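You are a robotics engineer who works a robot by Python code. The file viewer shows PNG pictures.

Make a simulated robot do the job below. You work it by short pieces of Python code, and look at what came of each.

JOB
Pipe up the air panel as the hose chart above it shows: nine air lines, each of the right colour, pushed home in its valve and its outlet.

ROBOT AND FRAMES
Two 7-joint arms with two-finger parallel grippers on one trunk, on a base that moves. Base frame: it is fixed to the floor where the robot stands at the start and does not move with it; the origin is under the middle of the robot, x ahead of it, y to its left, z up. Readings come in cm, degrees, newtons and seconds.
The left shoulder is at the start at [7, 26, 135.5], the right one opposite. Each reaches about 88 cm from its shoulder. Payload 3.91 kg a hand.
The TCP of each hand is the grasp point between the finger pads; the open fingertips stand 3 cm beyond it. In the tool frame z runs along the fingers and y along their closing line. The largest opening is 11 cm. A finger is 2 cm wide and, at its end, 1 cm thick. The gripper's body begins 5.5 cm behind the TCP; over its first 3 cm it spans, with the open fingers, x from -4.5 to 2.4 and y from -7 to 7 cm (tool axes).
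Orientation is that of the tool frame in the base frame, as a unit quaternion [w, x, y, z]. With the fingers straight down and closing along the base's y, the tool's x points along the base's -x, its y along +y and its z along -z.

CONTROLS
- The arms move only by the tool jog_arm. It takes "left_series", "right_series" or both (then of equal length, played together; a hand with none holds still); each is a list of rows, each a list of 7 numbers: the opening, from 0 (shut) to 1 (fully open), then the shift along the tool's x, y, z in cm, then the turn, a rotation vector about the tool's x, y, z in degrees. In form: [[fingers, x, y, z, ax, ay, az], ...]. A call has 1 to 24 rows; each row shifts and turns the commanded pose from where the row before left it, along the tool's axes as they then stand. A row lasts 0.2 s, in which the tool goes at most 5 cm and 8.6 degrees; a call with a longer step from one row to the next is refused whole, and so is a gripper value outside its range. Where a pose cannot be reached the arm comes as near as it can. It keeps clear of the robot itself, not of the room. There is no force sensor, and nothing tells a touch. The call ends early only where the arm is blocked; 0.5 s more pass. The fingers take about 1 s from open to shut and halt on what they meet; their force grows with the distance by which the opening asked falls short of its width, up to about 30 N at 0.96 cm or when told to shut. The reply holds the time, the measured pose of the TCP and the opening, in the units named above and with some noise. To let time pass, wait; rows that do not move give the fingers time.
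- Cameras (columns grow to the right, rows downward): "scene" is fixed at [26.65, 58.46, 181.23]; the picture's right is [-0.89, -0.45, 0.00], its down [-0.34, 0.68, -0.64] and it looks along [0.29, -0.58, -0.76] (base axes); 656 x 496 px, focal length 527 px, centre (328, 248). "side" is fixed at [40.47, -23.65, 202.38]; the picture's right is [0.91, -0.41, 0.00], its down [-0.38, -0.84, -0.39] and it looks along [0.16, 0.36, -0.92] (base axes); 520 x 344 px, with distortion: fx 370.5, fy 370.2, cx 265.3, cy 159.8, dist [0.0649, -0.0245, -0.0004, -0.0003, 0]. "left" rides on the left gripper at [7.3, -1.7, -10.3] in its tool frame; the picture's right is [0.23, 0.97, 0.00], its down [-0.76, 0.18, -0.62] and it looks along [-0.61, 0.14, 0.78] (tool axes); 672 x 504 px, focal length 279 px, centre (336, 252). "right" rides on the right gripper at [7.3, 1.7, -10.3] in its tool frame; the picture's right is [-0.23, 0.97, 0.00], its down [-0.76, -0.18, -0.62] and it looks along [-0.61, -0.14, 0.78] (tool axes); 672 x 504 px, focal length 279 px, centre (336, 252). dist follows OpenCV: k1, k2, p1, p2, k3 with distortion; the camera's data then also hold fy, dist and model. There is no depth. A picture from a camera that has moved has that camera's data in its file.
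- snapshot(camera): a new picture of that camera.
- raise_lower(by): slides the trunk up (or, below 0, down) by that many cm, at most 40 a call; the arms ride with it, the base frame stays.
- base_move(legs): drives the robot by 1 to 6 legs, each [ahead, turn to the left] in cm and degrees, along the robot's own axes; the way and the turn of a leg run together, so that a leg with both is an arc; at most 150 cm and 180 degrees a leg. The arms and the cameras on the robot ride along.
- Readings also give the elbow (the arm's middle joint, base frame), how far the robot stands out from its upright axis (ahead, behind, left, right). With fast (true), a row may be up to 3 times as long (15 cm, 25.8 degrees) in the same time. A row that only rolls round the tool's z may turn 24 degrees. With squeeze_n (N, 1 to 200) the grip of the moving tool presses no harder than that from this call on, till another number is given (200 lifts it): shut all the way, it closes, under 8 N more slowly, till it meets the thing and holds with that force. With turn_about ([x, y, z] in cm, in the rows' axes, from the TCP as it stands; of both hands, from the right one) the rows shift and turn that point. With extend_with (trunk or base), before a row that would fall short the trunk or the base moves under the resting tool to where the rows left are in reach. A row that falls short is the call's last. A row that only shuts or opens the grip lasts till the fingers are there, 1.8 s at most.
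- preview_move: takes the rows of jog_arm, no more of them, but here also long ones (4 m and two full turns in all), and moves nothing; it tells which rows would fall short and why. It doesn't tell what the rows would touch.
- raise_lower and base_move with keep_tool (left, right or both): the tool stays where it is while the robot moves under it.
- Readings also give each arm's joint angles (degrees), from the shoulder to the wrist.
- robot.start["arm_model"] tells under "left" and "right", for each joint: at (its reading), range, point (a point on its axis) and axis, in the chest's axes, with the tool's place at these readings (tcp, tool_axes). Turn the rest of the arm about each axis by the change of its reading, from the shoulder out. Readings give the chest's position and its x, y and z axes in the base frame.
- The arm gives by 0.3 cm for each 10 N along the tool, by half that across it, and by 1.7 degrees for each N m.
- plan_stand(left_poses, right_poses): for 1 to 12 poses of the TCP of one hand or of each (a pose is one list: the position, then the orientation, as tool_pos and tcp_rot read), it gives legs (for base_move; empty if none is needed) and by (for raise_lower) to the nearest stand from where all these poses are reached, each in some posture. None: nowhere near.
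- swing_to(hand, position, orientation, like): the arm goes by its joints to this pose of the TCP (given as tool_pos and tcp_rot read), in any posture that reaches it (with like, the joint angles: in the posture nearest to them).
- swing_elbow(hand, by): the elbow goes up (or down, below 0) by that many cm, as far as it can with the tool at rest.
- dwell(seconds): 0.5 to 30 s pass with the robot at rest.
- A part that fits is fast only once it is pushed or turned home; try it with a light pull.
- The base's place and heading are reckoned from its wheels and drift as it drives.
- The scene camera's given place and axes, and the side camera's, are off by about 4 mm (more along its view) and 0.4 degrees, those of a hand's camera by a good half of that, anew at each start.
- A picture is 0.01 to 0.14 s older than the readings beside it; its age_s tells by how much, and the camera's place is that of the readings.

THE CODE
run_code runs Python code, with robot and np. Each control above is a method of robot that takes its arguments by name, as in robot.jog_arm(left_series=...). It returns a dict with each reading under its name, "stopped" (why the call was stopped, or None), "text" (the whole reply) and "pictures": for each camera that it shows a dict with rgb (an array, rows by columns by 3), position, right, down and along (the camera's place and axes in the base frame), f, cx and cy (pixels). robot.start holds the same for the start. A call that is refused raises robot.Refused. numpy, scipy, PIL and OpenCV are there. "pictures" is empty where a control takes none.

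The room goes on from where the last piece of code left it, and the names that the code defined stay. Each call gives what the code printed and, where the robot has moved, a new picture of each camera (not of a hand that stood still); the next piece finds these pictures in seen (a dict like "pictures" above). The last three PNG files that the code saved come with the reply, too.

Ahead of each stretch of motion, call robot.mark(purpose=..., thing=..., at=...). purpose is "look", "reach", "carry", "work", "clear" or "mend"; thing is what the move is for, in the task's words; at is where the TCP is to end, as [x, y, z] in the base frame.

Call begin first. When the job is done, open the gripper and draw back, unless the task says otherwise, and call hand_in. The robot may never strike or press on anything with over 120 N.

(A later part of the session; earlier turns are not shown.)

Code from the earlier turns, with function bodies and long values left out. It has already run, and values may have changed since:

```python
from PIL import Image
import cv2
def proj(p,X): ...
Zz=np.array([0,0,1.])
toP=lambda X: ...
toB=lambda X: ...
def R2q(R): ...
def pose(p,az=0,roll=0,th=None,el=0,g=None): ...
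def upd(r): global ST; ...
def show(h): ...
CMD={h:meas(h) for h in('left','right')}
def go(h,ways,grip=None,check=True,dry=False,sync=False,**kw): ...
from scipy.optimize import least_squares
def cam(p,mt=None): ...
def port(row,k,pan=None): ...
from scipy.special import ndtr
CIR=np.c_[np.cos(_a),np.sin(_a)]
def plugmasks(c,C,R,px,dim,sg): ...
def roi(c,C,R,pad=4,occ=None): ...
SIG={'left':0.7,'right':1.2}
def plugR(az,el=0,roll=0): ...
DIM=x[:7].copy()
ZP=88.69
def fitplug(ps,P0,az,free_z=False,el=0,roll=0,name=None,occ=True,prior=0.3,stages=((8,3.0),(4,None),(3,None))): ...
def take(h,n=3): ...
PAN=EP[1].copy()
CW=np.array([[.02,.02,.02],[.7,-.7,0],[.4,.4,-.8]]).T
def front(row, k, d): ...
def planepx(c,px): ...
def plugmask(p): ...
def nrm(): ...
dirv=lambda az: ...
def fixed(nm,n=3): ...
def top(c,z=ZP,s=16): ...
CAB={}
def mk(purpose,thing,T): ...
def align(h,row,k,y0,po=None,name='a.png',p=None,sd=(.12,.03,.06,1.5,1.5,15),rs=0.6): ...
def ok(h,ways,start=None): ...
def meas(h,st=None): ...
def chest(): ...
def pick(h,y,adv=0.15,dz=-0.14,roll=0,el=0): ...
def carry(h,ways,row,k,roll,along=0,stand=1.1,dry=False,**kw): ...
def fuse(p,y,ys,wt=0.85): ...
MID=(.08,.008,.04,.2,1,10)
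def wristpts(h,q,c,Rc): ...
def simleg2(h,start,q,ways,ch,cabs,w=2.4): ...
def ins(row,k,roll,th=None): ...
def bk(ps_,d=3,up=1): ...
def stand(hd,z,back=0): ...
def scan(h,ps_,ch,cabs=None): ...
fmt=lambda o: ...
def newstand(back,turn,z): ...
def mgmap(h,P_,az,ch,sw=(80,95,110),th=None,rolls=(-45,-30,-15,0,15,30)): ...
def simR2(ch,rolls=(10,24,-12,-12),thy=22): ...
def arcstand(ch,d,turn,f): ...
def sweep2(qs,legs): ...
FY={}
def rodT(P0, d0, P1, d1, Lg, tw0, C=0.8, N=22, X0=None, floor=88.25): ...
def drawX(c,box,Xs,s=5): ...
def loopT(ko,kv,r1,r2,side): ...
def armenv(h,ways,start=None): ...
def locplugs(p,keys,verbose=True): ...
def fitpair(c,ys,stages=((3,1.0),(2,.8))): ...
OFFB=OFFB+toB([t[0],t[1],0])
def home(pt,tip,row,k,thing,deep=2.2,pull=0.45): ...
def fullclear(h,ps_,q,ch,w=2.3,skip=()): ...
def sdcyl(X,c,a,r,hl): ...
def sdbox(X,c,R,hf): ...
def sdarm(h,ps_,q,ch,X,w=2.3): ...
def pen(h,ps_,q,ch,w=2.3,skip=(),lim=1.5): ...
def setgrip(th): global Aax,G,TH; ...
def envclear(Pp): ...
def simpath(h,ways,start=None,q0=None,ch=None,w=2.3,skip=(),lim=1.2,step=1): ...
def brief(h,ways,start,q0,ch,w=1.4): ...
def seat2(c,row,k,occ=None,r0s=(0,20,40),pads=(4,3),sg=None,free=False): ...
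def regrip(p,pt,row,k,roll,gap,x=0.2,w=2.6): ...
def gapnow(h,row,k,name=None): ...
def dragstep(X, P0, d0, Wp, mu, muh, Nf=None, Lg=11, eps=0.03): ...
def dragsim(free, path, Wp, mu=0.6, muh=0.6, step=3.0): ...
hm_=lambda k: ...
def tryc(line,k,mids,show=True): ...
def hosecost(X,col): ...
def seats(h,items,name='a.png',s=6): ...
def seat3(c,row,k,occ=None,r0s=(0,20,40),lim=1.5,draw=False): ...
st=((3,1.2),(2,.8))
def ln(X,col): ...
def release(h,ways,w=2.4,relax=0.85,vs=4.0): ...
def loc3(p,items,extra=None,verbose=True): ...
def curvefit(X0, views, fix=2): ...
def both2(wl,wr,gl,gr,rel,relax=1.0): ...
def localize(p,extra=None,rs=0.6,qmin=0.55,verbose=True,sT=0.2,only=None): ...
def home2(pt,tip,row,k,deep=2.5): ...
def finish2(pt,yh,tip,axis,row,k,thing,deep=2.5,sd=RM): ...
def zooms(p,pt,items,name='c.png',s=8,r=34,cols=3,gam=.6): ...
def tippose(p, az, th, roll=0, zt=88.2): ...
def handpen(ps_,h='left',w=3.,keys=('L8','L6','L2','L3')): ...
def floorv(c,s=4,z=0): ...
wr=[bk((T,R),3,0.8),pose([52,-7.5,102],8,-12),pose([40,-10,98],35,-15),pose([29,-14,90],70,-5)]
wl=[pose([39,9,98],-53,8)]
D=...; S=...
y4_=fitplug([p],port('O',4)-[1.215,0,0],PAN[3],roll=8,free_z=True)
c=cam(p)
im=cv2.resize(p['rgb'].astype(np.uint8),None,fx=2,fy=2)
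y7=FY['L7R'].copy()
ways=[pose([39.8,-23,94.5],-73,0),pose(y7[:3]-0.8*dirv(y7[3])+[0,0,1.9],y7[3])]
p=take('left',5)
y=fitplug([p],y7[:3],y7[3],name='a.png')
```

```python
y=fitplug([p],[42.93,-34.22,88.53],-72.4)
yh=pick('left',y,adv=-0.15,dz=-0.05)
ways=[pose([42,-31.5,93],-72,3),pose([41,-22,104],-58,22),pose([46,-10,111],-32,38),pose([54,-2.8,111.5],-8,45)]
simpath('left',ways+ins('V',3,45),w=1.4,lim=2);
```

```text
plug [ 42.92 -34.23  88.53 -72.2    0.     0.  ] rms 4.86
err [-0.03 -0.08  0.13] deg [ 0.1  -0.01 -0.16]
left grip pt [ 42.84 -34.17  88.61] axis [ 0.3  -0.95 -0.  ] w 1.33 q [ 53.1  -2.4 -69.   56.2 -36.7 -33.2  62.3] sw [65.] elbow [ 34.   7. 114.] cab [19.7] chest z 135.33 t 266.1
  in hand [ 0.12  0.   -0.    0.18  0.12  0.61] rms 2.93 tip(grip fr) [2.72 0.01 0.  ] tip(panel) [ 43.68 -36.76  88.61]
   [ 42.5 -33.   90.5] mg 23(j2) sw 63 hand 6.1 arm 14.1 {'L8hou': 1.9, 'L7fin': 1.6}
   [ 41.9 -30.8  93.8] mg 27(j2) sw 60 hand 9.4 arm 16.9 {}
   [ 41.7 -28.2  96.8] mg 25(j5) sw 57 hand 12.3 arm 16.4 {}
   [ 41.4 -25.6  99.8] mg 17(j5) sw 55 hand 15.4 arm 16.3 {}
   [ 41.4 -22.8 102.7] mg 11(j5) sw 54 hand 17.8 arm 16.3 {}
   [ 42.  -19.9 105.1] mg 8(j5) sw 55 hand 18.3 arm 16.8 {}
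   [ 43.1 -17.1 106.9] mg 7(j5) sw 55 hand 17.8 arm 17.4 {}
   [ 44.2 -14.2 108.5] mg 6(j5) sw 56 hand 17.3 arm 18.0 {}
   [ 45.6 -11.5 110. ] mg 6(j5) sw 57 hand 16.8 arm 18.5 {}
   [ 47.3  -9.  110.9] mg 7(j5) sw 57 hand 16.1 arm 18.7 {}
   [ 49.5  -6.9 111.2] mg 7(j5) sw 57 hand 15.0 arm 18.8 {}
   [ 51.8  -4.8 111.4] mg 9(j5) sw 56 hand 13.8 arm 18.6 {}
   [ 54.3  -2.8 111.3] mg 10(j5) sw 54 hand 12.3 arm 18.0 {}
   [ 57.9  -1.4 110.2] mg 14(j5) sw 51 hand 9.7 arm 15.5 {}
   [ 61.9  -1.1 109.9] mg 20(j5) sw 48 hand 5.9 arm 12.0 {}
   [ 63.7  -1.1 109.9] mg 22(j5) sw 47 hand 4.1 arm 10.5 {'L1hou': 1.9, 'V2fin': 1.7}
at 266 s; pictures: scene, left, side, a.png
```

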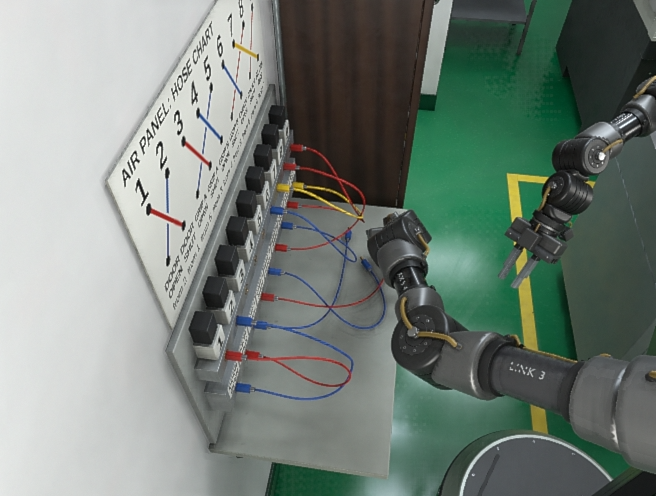

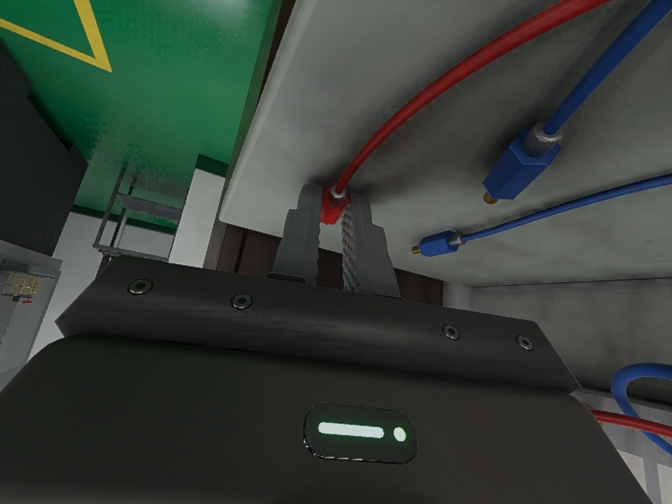

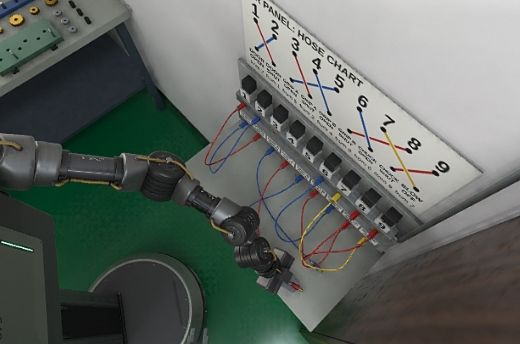

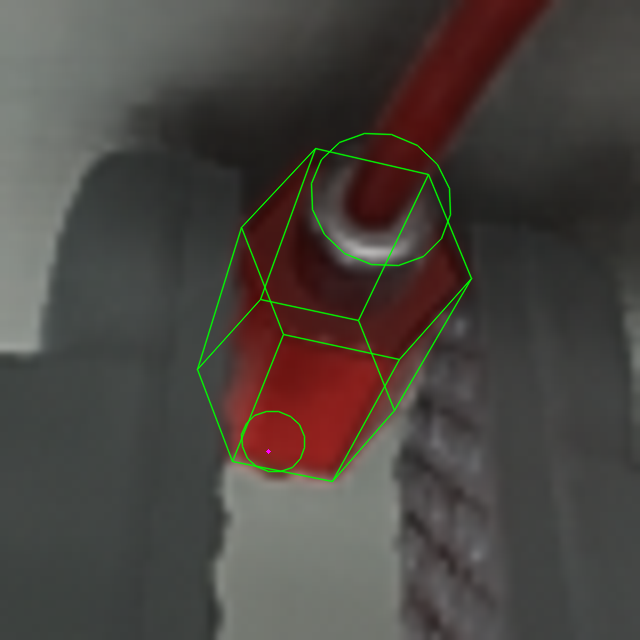

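```python
for ways in ([pose([42,-31.5,93],-72,5),pose([42,-22,103.5],-66,32),pose([46.5,-11,110],-45,50),pose([54,-3,111.5],-12,50)],
             [pose([42,-31.5,93],-72,5),pose([42,-22,103],-70,30),pose([48,-11,110],-50,50),pose([55,-3,111.3],-15,52)]):
    simpath('left',ways+ins('V',3,45),w=1.4,lim=2,step=2);print()
```

```text
[ 42.5 -33.   90.5] mg 23(j2) sw 62 hand 6.2 arm 14.2 {'L8hou': 1.9, 'L2hou': 2.0, 'L7fin': 1.7}
   [ 42.  -28.2  96.7] mg 24(j5) sw 57 hand 12.1 arm 14.3 {}
   [ 42.2 -23.  102.1] mg 13(j5) sw 54 hand 15.8 arm 11.9 {}
   [ 44.  -17.2 106.4] mg 11(j5) sw 52 hand 14.5 arm 11.6 {}
   [ 46.6 -11.5 109.4] mg 13(j5) sw 50 hand 13.7 arm 12.8 {}
   [ 49.9  -7.4 110.7] mg 15(j5) sw 50 hand 12.7 arm 14.8 {}
   [ 53.2  -3.9 111.3] mg 16(j5) sw 50 hand 11.8 arm 16.5 {}
   [ 57.7  -1.4 110.2] mg 16(j5) sw 51 hand 9.7 arm 15.4 {}
   [ 63.7  -1.1 109.9] mg 22(j5) sw 47 hand 4.1 arm 10.5 {'L1hou': 1.9, 'V2fin': 1.7}

   [ 42.5 -33.   90.4] mg 23(j2) sw 62 hand 6.1 arm 14.1 {'L8hou': 1.9, 'L2hou': 2.0, 'L7fin': 1.6}
   [ 42.  -28.1  96.5] mg 24(j5) sw 58 hand 12.0 arm 14.1 {}
   [ 42.4 -22.6 102. ] mg 12(j5) sw 55 hand 15.2 arm 11.2 {}
   [ 44.8 -16.9 106.2] mg 10(j5) sw 53 hand 13.0 arm 10.1 {}
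   [ 47.8 -11.6 109.3] mg 11(j5) sw 51 hand 11.6 arm 10.4 {}
   [ 50.8  -7.8 110.5] mg 14(j5) sw 49 hand 10.8 arm 12.1 {}
   [ 53.6  -4.5 111. ] mg 17(j5) sw 49 hand 10.3 arm 14.2 {}
   [ 56.5  -2.2 110.7] mg 17(j5) sw 49 hand 9.8 arm 15.2 {}
   [ 61.9  -1.1 109.9] mg 19(j5) sw 47 hand 5.8 arm 12.0 {}
   [ 63.7  -1.1 109.9] mg 22(j5) sw 47 hand 4.1 arm 10.5 {'L1hou': 1.9, 'V2fin': 1.7}
at 266 s; pictures: none, as the robot has not moved
```

```python
thing='red air line to valve 3';REF=[]
ways=[pose([42,-31.5,93],-72,5),pose([42,-22,103.5],-66,32),pose([46.5,-11,110],-45,50),pose([54,-3,111.5],-12,50)]
mk('carry',thing,pose(front('V',3,1.1),PAN[3],45)[0])
r=carry('left',ways,'V',3,45,along=0.3)
yh=np.array([0.12,0,-0.01,-0.1,0,1])
if r: pt,y2,tip,axis=align('left','V',3,yh,sd=MID,rs=0.8)
```

```text
err [ 0.23  0.12 -0.27]
left grip pt [ 61.04  -0.99 109.68] axis [ 1.    0.01 -0.  ] w 1.33 q [ 37.3  37.3 -22.4 110.5 -61.3 -49.  144.5] sw [53.] elbow [ 37.  35. 113.] cab [52.4] chest z 135.29 t 270.3
  in hand [ 0.25 -0.01 -0.01  0.07  0.89  0.09] rms 2.77 tip(grip fr) [ 2.86 -0.    0.03] tip(panel) [ 63.9   -0.62 109.75]
  left ['V4', 'V5'] dT [0.01 0.32 0.04] sd [0.09 0.05 0.04] dR [-0.02 -0.01 -0.01] px 0.06
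  tip - port [-0.91  0.44 -0.2 ] axis [57.28  1.28  0.52]
at 270 s; pictures: scene, left, side, a.png
```

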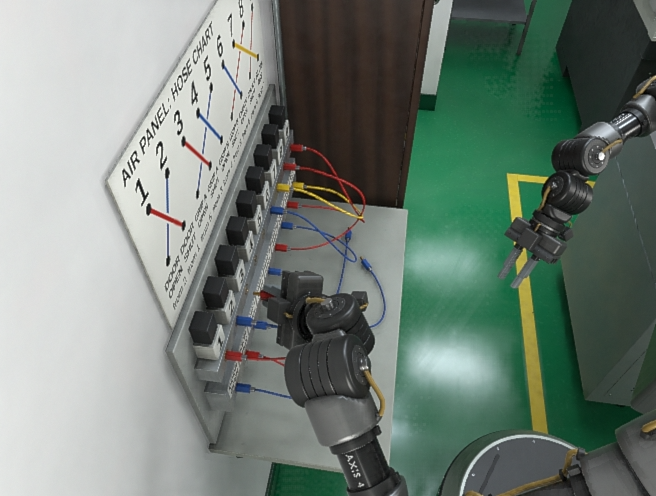

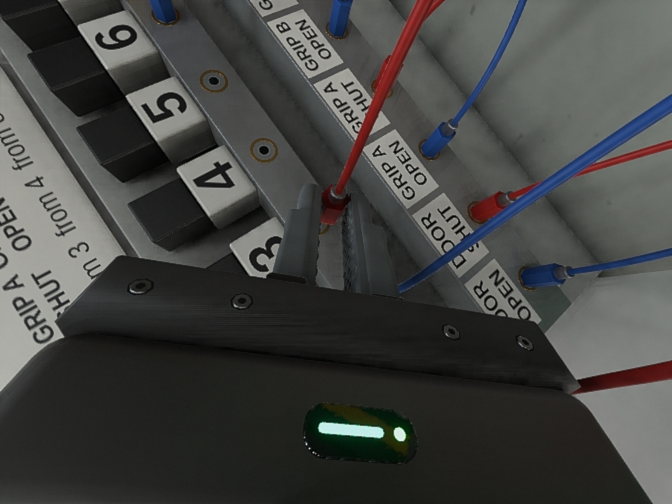

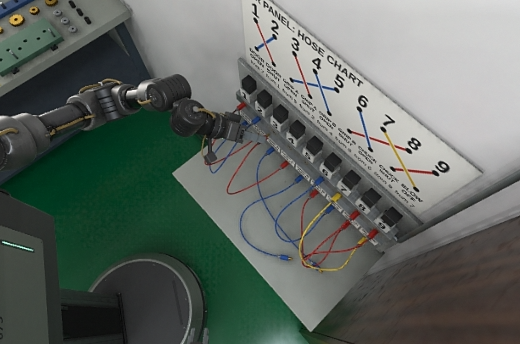

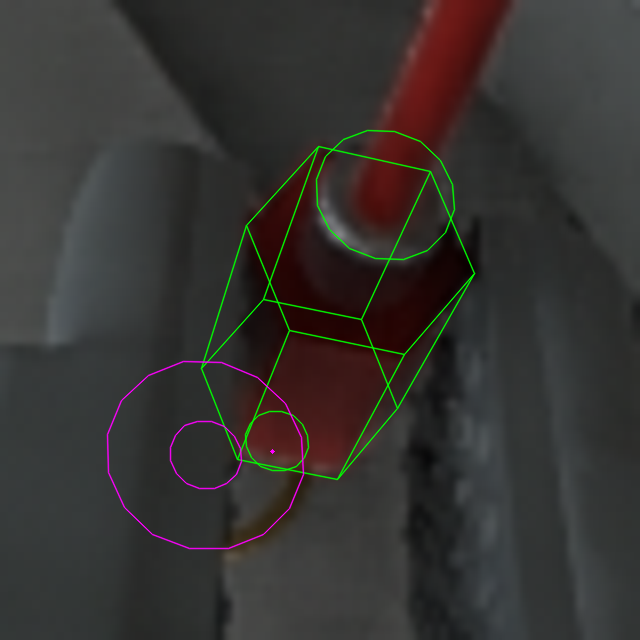

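```python
REF=[('O',1),('O',3),('O',5)]
p3,tip=finish2(pt,yh,tip,axis,'V',3,thing,deep=2.5,sd=MID)
```

```text
err [-0.1  -0.02 -0.04] deg [ 0.01 -0.27  0.45]
left grip pt [ 61.62  -1.41 109.87] axis [ 1.    0.01 -0.  ] w 1.33 q [ 38.2  36.6 -22.6 109.1 -61.  -48.9 143.5] sw [53.] elbow [ 37.  35. 113.] cab [51.9] chest z 135.29 t 270.9
  gaps {'O1': (-0.84, 2.4), 'O3': (0.06, 3.5), 'O5': (0.13, 2.4)}
  in hand [ 0.25 -0.01 -0.02  0.12  0.84 -0.53] rms 2.90 tip(grip fr) [ 2.86 -0.    0.02] tip(panel) [ 64.4   -0.96 109.96]
  target port [ 0.01 -0.01] q0.87 v0.14
  left ['V4', 'V5', 'O3', 'O5', 'V3'] dT [-0.07  0.39  0.1 ] sd [0.04 0.02 0.02] dR [-0.02  0.09  0.16] px 0.22
  tip - port [-0.4   0.09  0.02] axis [57.28  1.41  0.26]
err [-0.96  0.08 -0.03] deg [ 0.33  0.52 -1.12]
left grip pt [ 63.52  -1.41 109.79] axis [ 1.   -0.01 -0.01] w 1.33 q [ 39.9  36.1 -22.4 103.2 -59.5 -45.5 138.8] sw [52.] elbow [ 37.  34. 113.] cab [51.9] chest z 135.36 t 272.2
  gaps {'O1': (-0.84, 3.1), 'O3': (-0.62, 4.1)}
  tip - port (as gripped) [ 1.63 -0.08 -0.02] seat (array([-0.15, 15.13, -0.05,  0.03]), np.float64(3.864517575577826))
  in hand [ 0.27 -0.    0.01  0.13  2.54 -0.03] rms 3.16 tip(grip fr) [2.87 0.   0.12] tip(panel) [ 66.45  -1.07 109.99]
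at 272 s; pictures: scene, left, side, b.png, a.png
```

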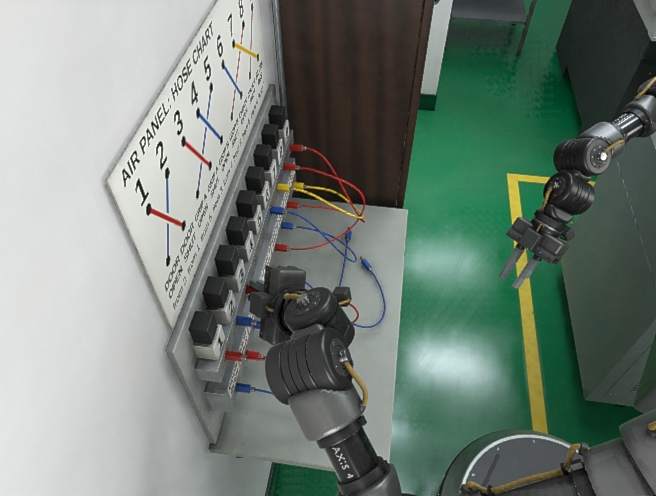

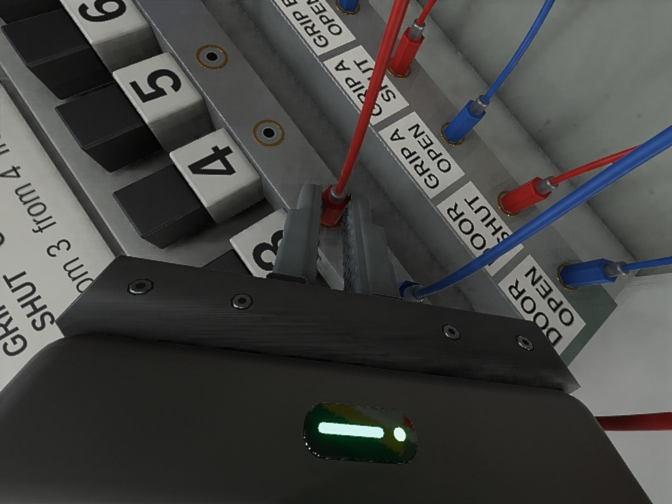

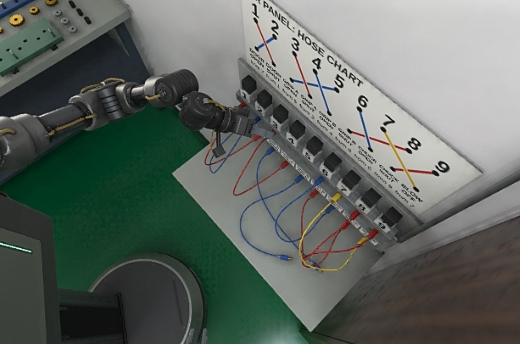

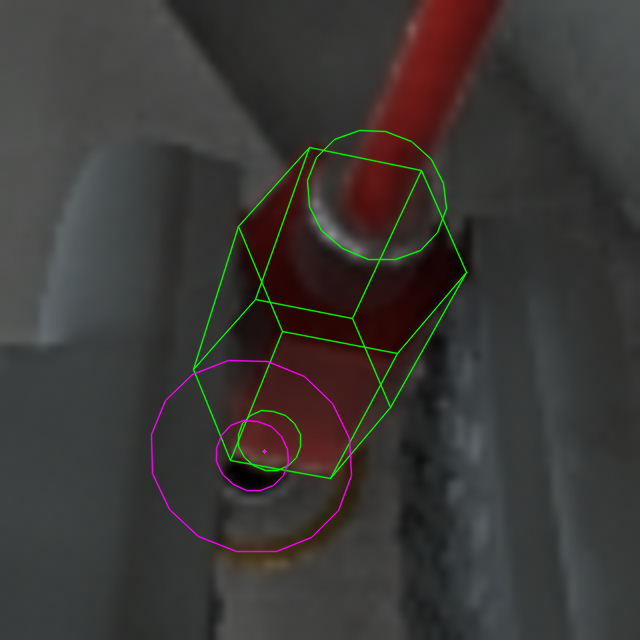

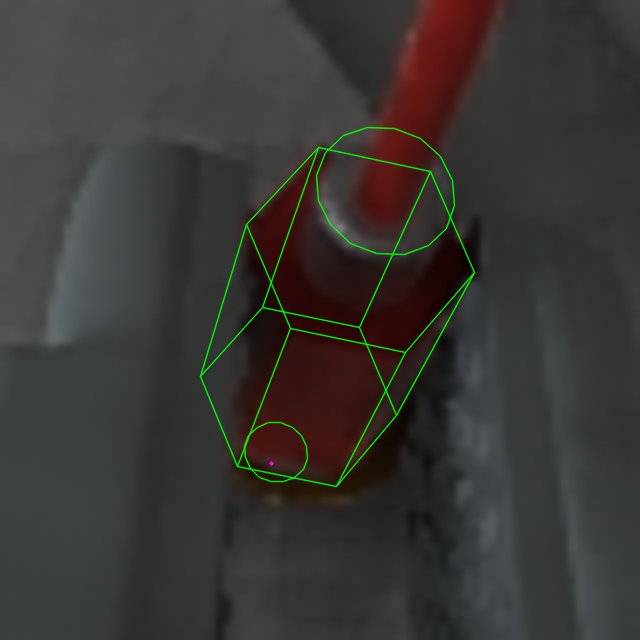

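```python
OFFB=OFFB+toB([0.02,0.3,0])
S=fixed('scene',5);D=fixed('side',5)
Xs=[loopT(4,3,-8,45,sd_) for sd_ in 'LR'];Xs=[x if not isinstance(x,tuple) else x[0] for x in Xs]
Image.fromarray(drawX(D,(200,110,330,240),Xs,s=7)).save('b.png')
print([x[4:18:2].round(1).tolist() for x in Xs])
a_=fitplug([S],FY['L5R'][:3],FY['L5R'][3],stages=st);b_=fitplug([D],FY['L5R'][:3],FY['L5R'][3],stages=st);FY['L5R']=(a_+b_)/2
```

```text
[[[54.9, -7.7, 97.4], [51.7, -6.9, 96.3], [49.0, -4.7, 96.0], [47.9, -1.7, 97.2], [48.7, 0.7, 99.6], [50.6, 1.5, 102.4], [52.9, 1.1, 105.0]], [[55.1, -5.7, 97.2], [51.8, -4.8, 96.6], [48.5, -4.1, 97.4], [46.3, -3.7, 100.0], [46.4, -3.5, 103.5], [48.5, -3.1, 106.3], [51.4, -2.6, 108.1]]]
plug [ 46.24 -25.9   88.69 -53.71   0.     0.  ] rms 1.98
plug [ 46.27 -26.16  88.69 -52.85   0.     0.  ] rms 2.15
at 272 s; pictures: b.png
```

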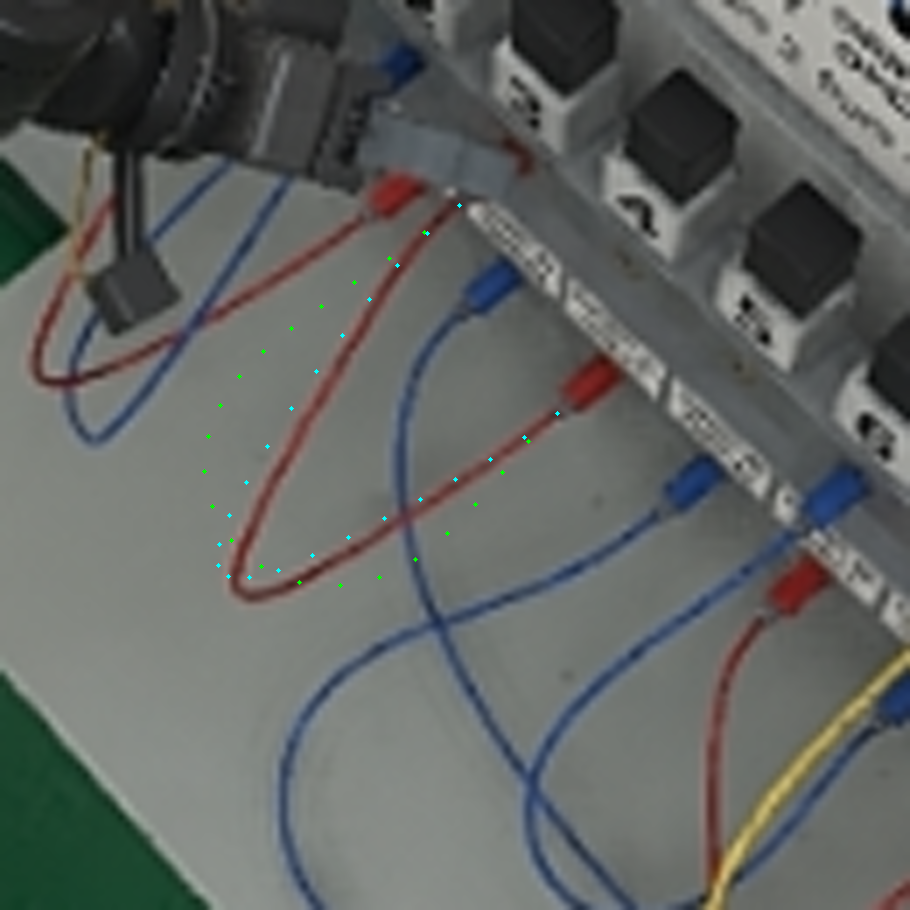

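```python
X=Xs[1].copy();X[:,1]-=0.8*np.sin(np.linspace(0,np.pi,len(X)))**2;CAB['L7']=X
T,R=meas('left');y5=FY['L5R'].copy();pre=pose(y5[:3]-0.8*dirv(y5[3])+[0,0,1.9],y5[3])
ways=[bk((T,R),2.6,0.6),pose([55,-4.5,113.3],-14,50),pose([46,-12,110],-45,48),pose([40.5,-20,100],-60,20),pose([42,-23,92.3],-55,2),pre]
simpath('left',ways+[pose(y5[:3],y5[3])],w=2.4,lim=2,skip=[('V',3),'L5']);
```

```text
[ 62.3  -0.  111.3] mg 19(j5) sw 53 hand 5.5 arm 12.4 {'L1fin': 1.9, 'L7fin': 1.3, 'V2fin': 1.4}
   [ 58.8  -1.8 112.5] mg 17(j5) sw 53 hand 8.1 arm 14.5 {'L7fin': 0.9}
   [ 55.5  -4.2 113. ] mg 16(j5) sw 52 hand 10.2 arm 15.7 {'L7fin': 1.5}
   [ 53.   -6.1 112.6] mg 16(j5) sw 52 hand 11.3 arm 15.7 {}
   [ 50.9  -7.9 111.8] mg 16(j5) sw 51 hand 12.1 arm 15.3 {}
   [ 48.8  -9.7 111. ] mg 15(j5) sw 51 hand 13.0 arm 14.7 {}
   [ 46.8 -11.6 109.7] mg 14(j5) sw 52 hand 14.1 arm 14.0 {}
   [ 44.9 -13.7 107.8] mg 13(j5) sw 53 hand 15.2 arm 13.9 {}
   [ 43.6 -15.5 105.6] mg 13(j5) sw 53 hand 16.3 arm 14.2 {}
   [ 42.3 -17.4 103.3] mg 13(j5) sw 54 hand 17.2 arm 14.9 {}
   [ 41.2 -19.2 100.9] mg 13(j5) sw 54 hand 15.7 arm 16.0 {}
   [ 40.9 -20.7  98. ] mg 16(j5) sw 54 hand 13.7 arm 15.4 {}
   [ 41.5 -21.9  95. ] mg 24(j5) sw 53 hand 11.4 arm 14.6 {}
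   [ 42.7 -23.4  92.1] mg 33(j2) sw 54 hand 8.5 arm 14.5 {}
   [ 45.8 -25.4  90.3] mg 31(j2) sw 56 hand 6.0 arm 14.0 {'L3hou': -0.0}
   [ 46.3 -26.   88.7] mg 30(j2) sw 58 hand 4.3 arm 12.3 {'L3hou': -0.1}
at 272 s; pictures: none, as the robot has not moved
```

```python
ways[1]=pose([55,-4,114],-14,50)
if ok('left',ways):
    mk('reach','blue air line (GRIP B OPEN to valve 4), valve end',pose(y5[:3],y5[3])[0])
    release('left',ways,relax=0.85)
    p=take('left',5);y=fitplug([p],y5[:3],y5[3],name='a.png');yf=fuse(p,y,y5);yz_=fitplug([p],y5[:3],y5[3],free_z=True)
    S=fixed('scene',5);D=fixed('side',5)
    FY['L4R']=fitplug([S],[51.4,-34.2,ZP],-88,stages=st);fitplug([D],[51.5,-34.5,ZP],-88,stages=st);y4=fitplug([p],[51.4,-34.3,ZP],-88)
```

```text
err [-0.21  0.36  0.23]
left grip pt [ 45.56 -25.03  90.82] axis [ 0.59 -0.81 -0.  ] w 2.34 q [ 48.    9.3 -64.5  79.7 -41.  -53.6  81.3] sw [60.] elbow [ 36.  15. 111.] cab [27.] chest z 135.4 t 276.6
plug [ 46.26 -26.19  88.69 -53.42   0.     0.  ] rms 2.71
fused [ 46.19 -26.11  88.75 -53.42   0.     0.  ]
plug [ 46.76 -26.77  88.3  -53.95   2.55  -0.85] rms 2.39
plug [  51.99  -34.22   88.69 -113.55    0.      0.  ] rms 8.23
plug [ 51.69 -34.12  88.69 -81.14   0.     0.  ] rms 8.46
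plug [ 51.34 -34.37  88.69 -90.49   0.     0.  ] rms 2.06
at 277 s; pictures: scene, left, side, a.png
```

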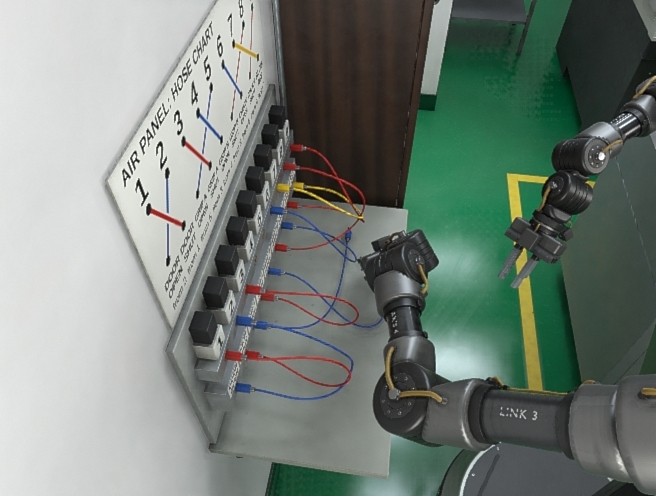

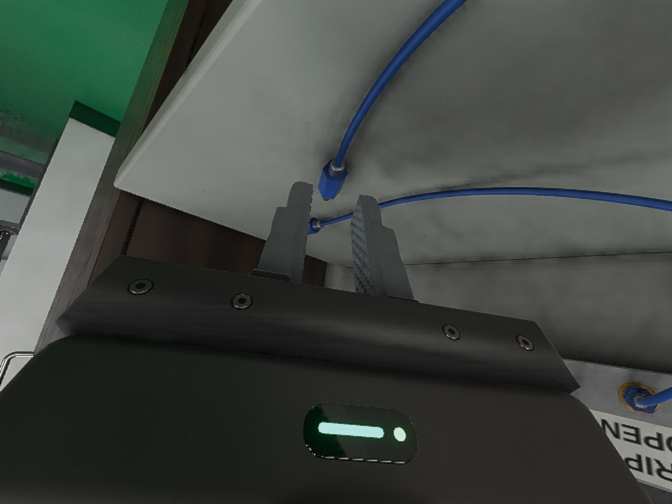

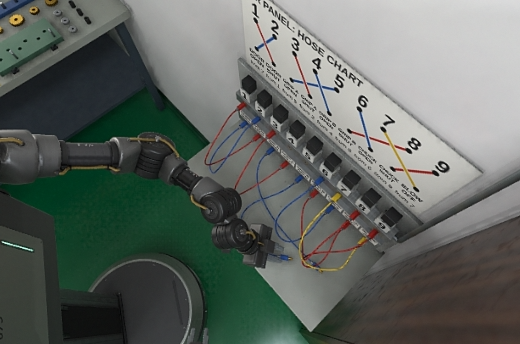

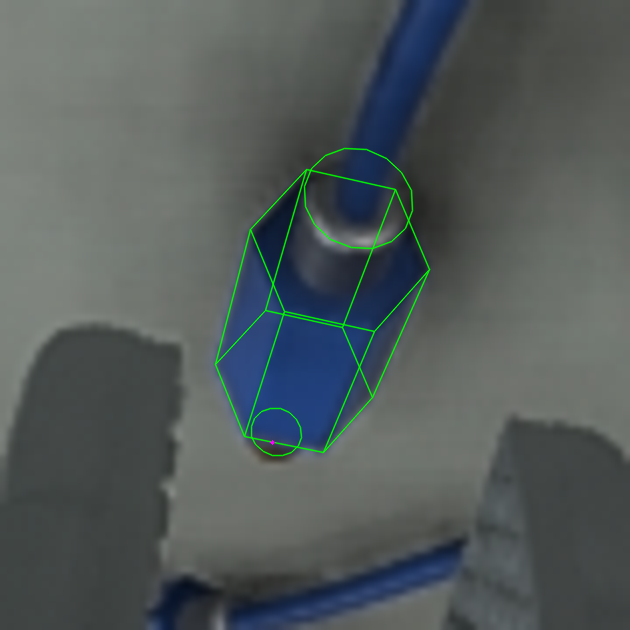

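```python
FY['L4R']=y4.copy()
y=fitplug([p],[46.35,-26.3,88.61],-53.5)
yh=pick('left',y,adv=-0.15,dz=-0.06)
ways=[pose([43.5,-24.3,91.5],-55,3),pose([41,-20,101],-60,26),pose([45.5,-14,110],-45,48),pose([54,-8.6,111.8],-12,50)]
simpath('left',ways+ins('V',4,45),w=1.4,lim=2,skip=['L5']);
```

```text
plug [ 46.37 -26.31  88.61 -53.48   0.     0.  ] rms 2.65
err [-0.05  0.1   0.  ] deg [-0.    0.03  0.13]
left grip pt [ 46.23 -26.09  88.55] axis [ 0.6 -0.8 -0. ] w 1.36 q [ 48.2   7.4 -67.3  73.4 -34.7 -50.2  77.3] sw [61.] elbow [ 35.  13. 111.] cab [25.7] chest z 135.4 t 278.2
  in hand [ 0.06  0.01 -0.02  0.62  0.55  1.42] rms 2.40 tip(grip fr) [2.67 0.03 0.01] tip(panel) [ 47.85 -28.21  88.56]
   [ 44.8 -25.2  90.1] mg 32(j2) sw 59 hand 5.9 arm 13.7 {'L3hou': 0.5}
   [ 43.1 -23.6  93.2] mg 32(j5) sw 55 hand 9.2 arm 14.9 {}
   [ 42.3 -22.2  96.1] mg 22(j5) sw 53 hand 11.9 arm 14.9 {}
   [ 41.7 -20.8  99.1] mg 15(j5) sw 52 hand 14.1 arm 15.3 {}
   [ 41.8 -19.2 102. ] mg 12(j5) sw 52 hand 16.1 arm 14.4 {}
   [ 42.8 -17.6 104.7] mg 12(j5) sw 51 hand 16.7 arm 13.7 {}
   [ 44.1 -15.9 107.1] mg 12(j5) sw 50 hand 15.8 arm 13.4 {}
   [ 45.6 -14.3 109.1] mg 12(j5) sw 49 hand 14.9 arm 13.6 {}
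   [ 47.5 -12.8 110.3] mg 13(j5) sw 48 hand 14.1 arm 14.1 {}
   [ 49.3 -11.6 110.8] mg 15(j5) sw 47 hand 13.3 arm 14.7 {}
   [ 51.2 -10.4 111.2] mg 16(j5) sw 47 hand 12.7 arm 15.2 {}
   [ 53.1  -9.2 111.6] mg 16(j5) sw 46 hand 12.0 arm 15.5 {}
   [ 55.3  -8.2 111.2] mg 17(j5) sw 46 hand 11.1 arm 15.2 {}
   [ 57.8  -7.5 110.3] mg 18(j5) sw 45 hand 9.7 arm 14.2 {}
   [ 61.9  -7.3 109.9] mg 25(j5) sw 44 hand 5.9 arm 11.2 {'L7hou': 1.9}
   [ 63.8  -7.2 109.9] mg 28(j5) sw 44 hand 4.1 arm 9.8 {'L7hou': 1.4, 'V3fin': 1.7}
at 278 s; pictures: scene, left, side, a.png
```

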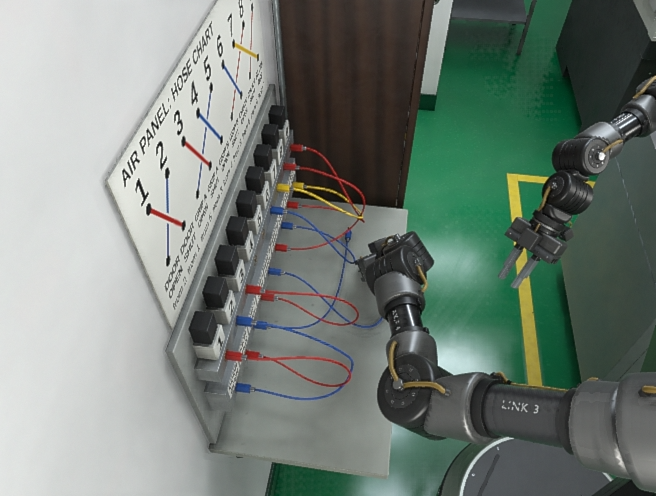

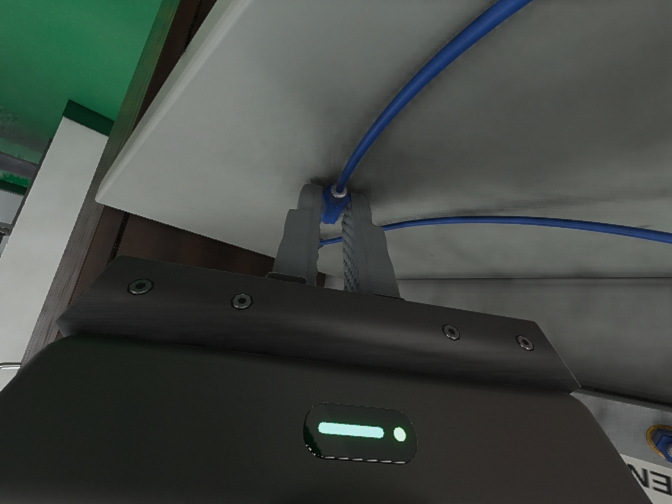

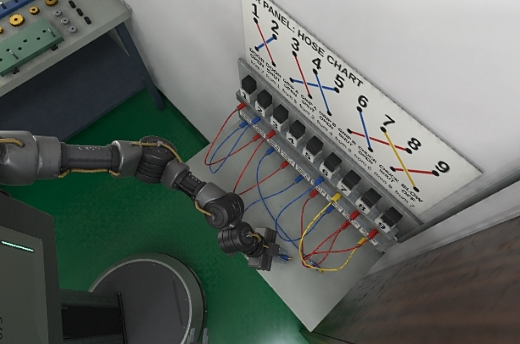

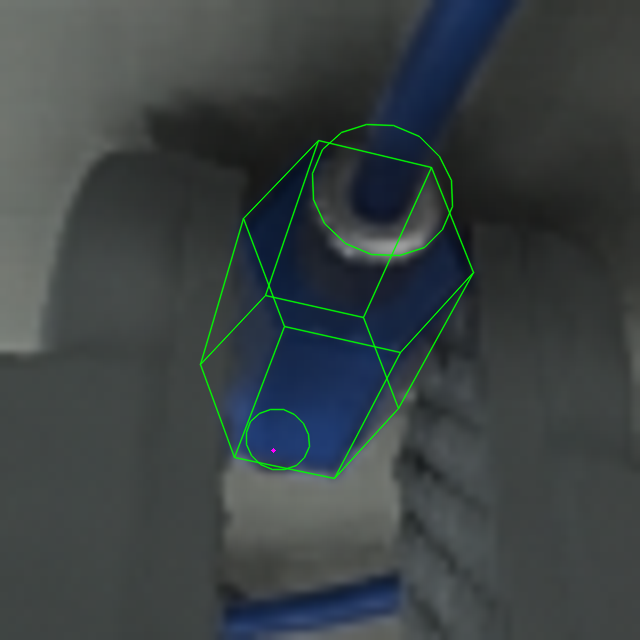

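```python
thing='blue air line to valve 4';REF=[]
ways[0]=pose([43,-24.3,90.8],-55,2)
mk('carry',thing,pose(front('V',4,1.1),PAN[3],43)[0])
r=carry('left',ways,'V',4,43,along=0.2)
yh=np.array([0.1,0,-0.02,0.1,0.3,1])
if r:
    pt,y2,tip,axis=align('left','V',4,yh,sd=MID,rs=0.7)
```

```text
err [-0.02 -0.02 -0.04]
left grip pt [ 60.94  -7.3  109.9 ] axis [ 1.    0.01 -0.  ] w 1.36 q [ 44.1  28.7 -28.9 104.2 -61.8 -56.4 143.8] sw [50.] elbow [ 38.  28. 113.] cab [45.5] chest z 135.44 t 282.3
  in hand [ 0.16 -0.   -0.04  0.17  0.36  0.97] rms 2.33 tip(grip fr) [ 2.77  0.01 -0.02] tip(panel) [ 63.76  -7.19 109.87]
  target port [0.01 0.01] q0.88 v0.22
  left ['V5', 'V4'] dT [ 0.06  0.08 -0.01] sd [0.07 0.03 0.03] dR [-0.02 -0.01  0.02] px 0.04
  tip - port [-1.1   0.04 -0.08] axis [57.29  0.97  0.02]
at 282 s; pictures: scene, left, side, a.png
```

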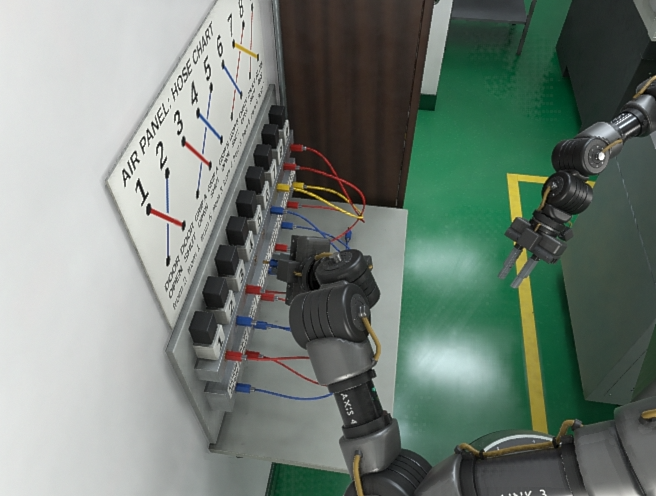

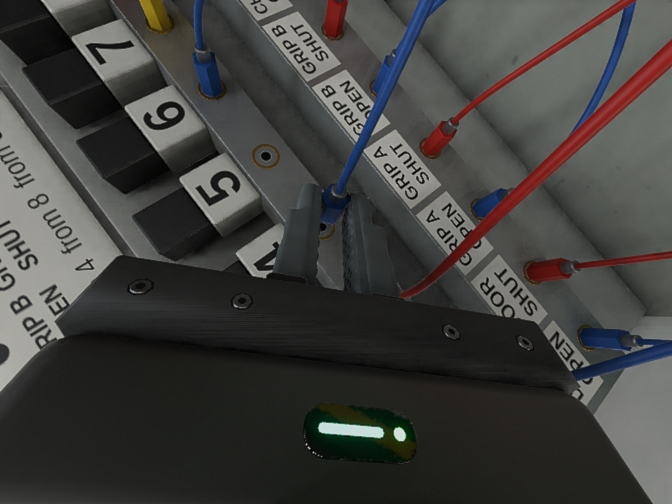

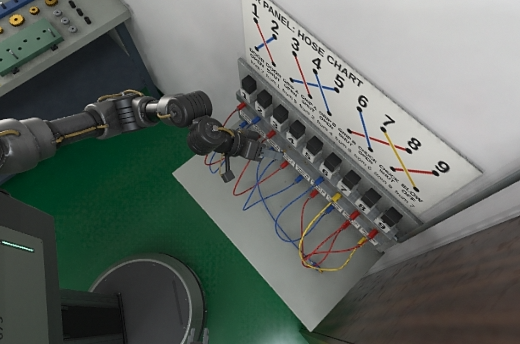

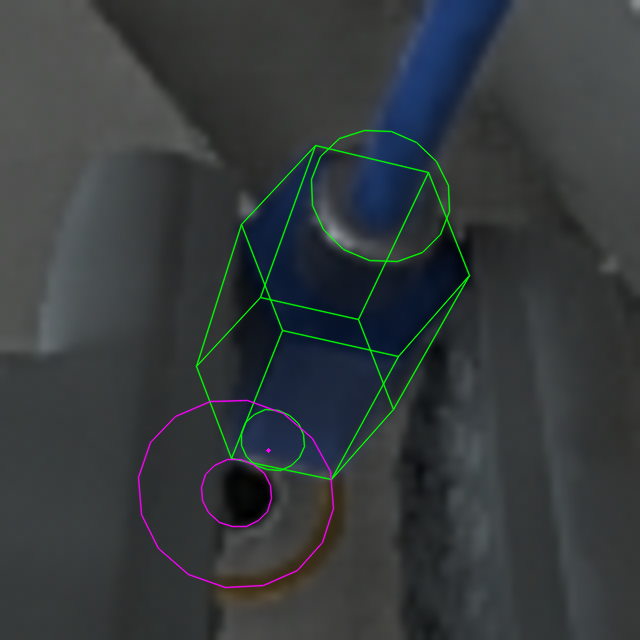

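```python
ROLLS={}
def seat3(c,row,k,occ=None,r0s=None,lim=1.5,draw=False):
    n=nrm();yw=np.radians(PAN[3]);ax=toB([-np.sin(yw),np.cos(yw),0]);P0=toB(port(row,k));sg=SIG.get(c.get('h'),.8);ctr=np.array([(5-k)*PAN[4],port(row,k)[2]]);best=None
    mk_=lambda y:(P0+y[2]*ax+y[3]*Zz-n*(DIM[0]/2+y[0]),plugR(PAN[3],0,y[1]))
    def setup(y):
        m=np.zeros(c['rgb'].shape[:2],np.uint8);Pc=P0+y[2]*ax+y[3]*Zz
        cv2.fillConvexPoly(m,cv2.convexHull(proj(c,Pc+np.outer(CIR[:,0]*1.2,ax)+np.outer(CIR[:,1]*1.2,Zz)).round().astype(np.int32)),1)
        px0,_=roi(c,*mk_(y),3,None);m[px0[:,1].astype(int),px0[:,0].astype(int)]=1
        if occ is not None: m[occ>0]=0
        v,u=np.nonzero(m);px=np.c_[u,v].astype(float);val=c['rgb'][v,u].astype(float)@CW
        X=planepx(c,px)-ctr;Ju=planepx(c,px+[1,0])-ctr-X;Jv=planepx(c,px+[0,1])-ctr-X
        def f(y):
            M=plugmasks(c,*mk_(y),px,DIM,sg);Y=X-y[2:4];r=np.hypot(*Y.T)+1e-6;gg=np.hypot((Y*Ju).sum(1),(Y*Jv).sum(1))/r*sg+1e-6
            rg=ndtr((.9-r)/gg)-ndtr((.76-r)/gg);bg=M[:,-1];M=np.c_[M[:,:-1],bg*(1-rg),bg*rg,bg[:,None]*(px-px.mean(0))/20]
            A=M.T@M+1e-2*np.eye(M.shape[1]);D=np.zeros((7,M.shape[1]));D[:,:7]=np.eye(7)-1/7;A+=D.T@D
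            return np.r_[(val-M@np.linalg.solve(A,M.T@val)).ravel(),y[2:4]/.15*10,(y[0]-.08)/.3*8]
        return f
    f=setup(np.array([.08,0,0,0.]))
    for r0 in ([ROLLS[(row,k)]] if (row,k) in ROLLS else (0,20,40)):
        s=least_squares(f,np.array([.08,r0,0,0.]),loss='soft_l1',f_scale=5,x_scale=[1,40,1,1],max_nfev=20)
        if best is None or s.cost<best.cost: best=s
    s=least_squares(setup(best.x),best.x,loss='soft_l1',f_scale=5,x_scale=[1,40,1,1],max_nfev=20);y=s.x
    return y,s.cost/len(s.fun),mk_(y)
REF=[('V',6),('O',4),('O',2),('O',1),('O',6),('V',7)]
p=take('left',10);pt_=localize(p,plugmask(p));zooms(p,pt_,[('V',7),('V',6),('O',6),('O',4),('O',2),('O',1)])
REF=[('V',6),('O',4),('O',2)]
p3,tip=finish2(pt,yh,tip,axis,'V',4,thing,deep=2.5,sd=MID)
```

```text
gaps {'V6': (0.05, 4.0), 'O4': (-0.02, 4.5), 'O2': (0.04, 3.5), 'O1': (0.04, 5.2), 'O6': (0.03, 3.8), 'V7': (0.06, 4.4)}
  left ['V5', 'V6', 'O4', 'O2', 'O1', 'O6', 'V7'] dT [-0.03  0.06  0.  ] sd [0.02 0.02 0.02] dR [ 0.09 -0.1   0.36] px 0.9
err [-0.01  0.07 -0.24] deg [ 0.   -0.02  0.27]
left grip pt [ 61.79  -7.25 109.74] axis [ 1.    0.01 -0.  ] w 1.36 q [ 44.5  28.8 -28.9 102.3 -60.3 -55.4 141.8] sw [50.] elbow [ 38.  29. 113.] cab [45.5] chest z 135.44 t 283.1
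  gaps {'V6': (0.03, 4.1), 'O4': (-0.02, 4.6), 'O2': (0.04, 4.0)}
  in hand [ 0.18 -0.   -0.04  0.24  0.35  0.91] rms 2.27 tip(grip fr) [ 2.79  0.01 -0.02] tip(panel) [ 64.62  -7.14 109.89]
  target port [ 0.04 -0.01] q0.88 v0.14
  left ['V5', 'V6', 'O4', 'O2', 'V4'] dT [0.05 0.05 0.18] sd [0.03 0.02 0.02] dR [-0.08 -0.05  0.15] px 0.37
  tip - port [-0.24  0.07 -0.04] axis [57.29  1.15 -0.  ]
err [-0.88  0.08  0.15] deg [ 0.16  0.56 -1.02]
left grip pt [ 63.6   -7.22 109.89] axis [ 1.   -0.01 -0.01] w 1.36 q [ 46.1  28.6 -28.7  97.1 -58.4 -52.2 137.5] sw [50.] elbow [ 39.  28. 114.] cab [45.5] chest z 135.19 t 284.3
  gaps {'V6': (0.04, 4.5), 'O4': (-0.03, 5.2), 'O2': (0.01, 4.8)}
  tip - port (as gripped) [1.46 0.03 0.  ] seat (array([-0.06, 17.89,  0.04,  0.04]), np.float64(2.694189127636983))
  in hand [ 0.2  -0.01 -0.04  0.28  0.92  0.27] rms 2.62 tip(grip fr) [2.8  0.01 0.  ] tip(panel) [ 66.35  -7.19 109.96]
at 284 s; pictures: scene, right, left, side, c.png, b.png, a.png
```

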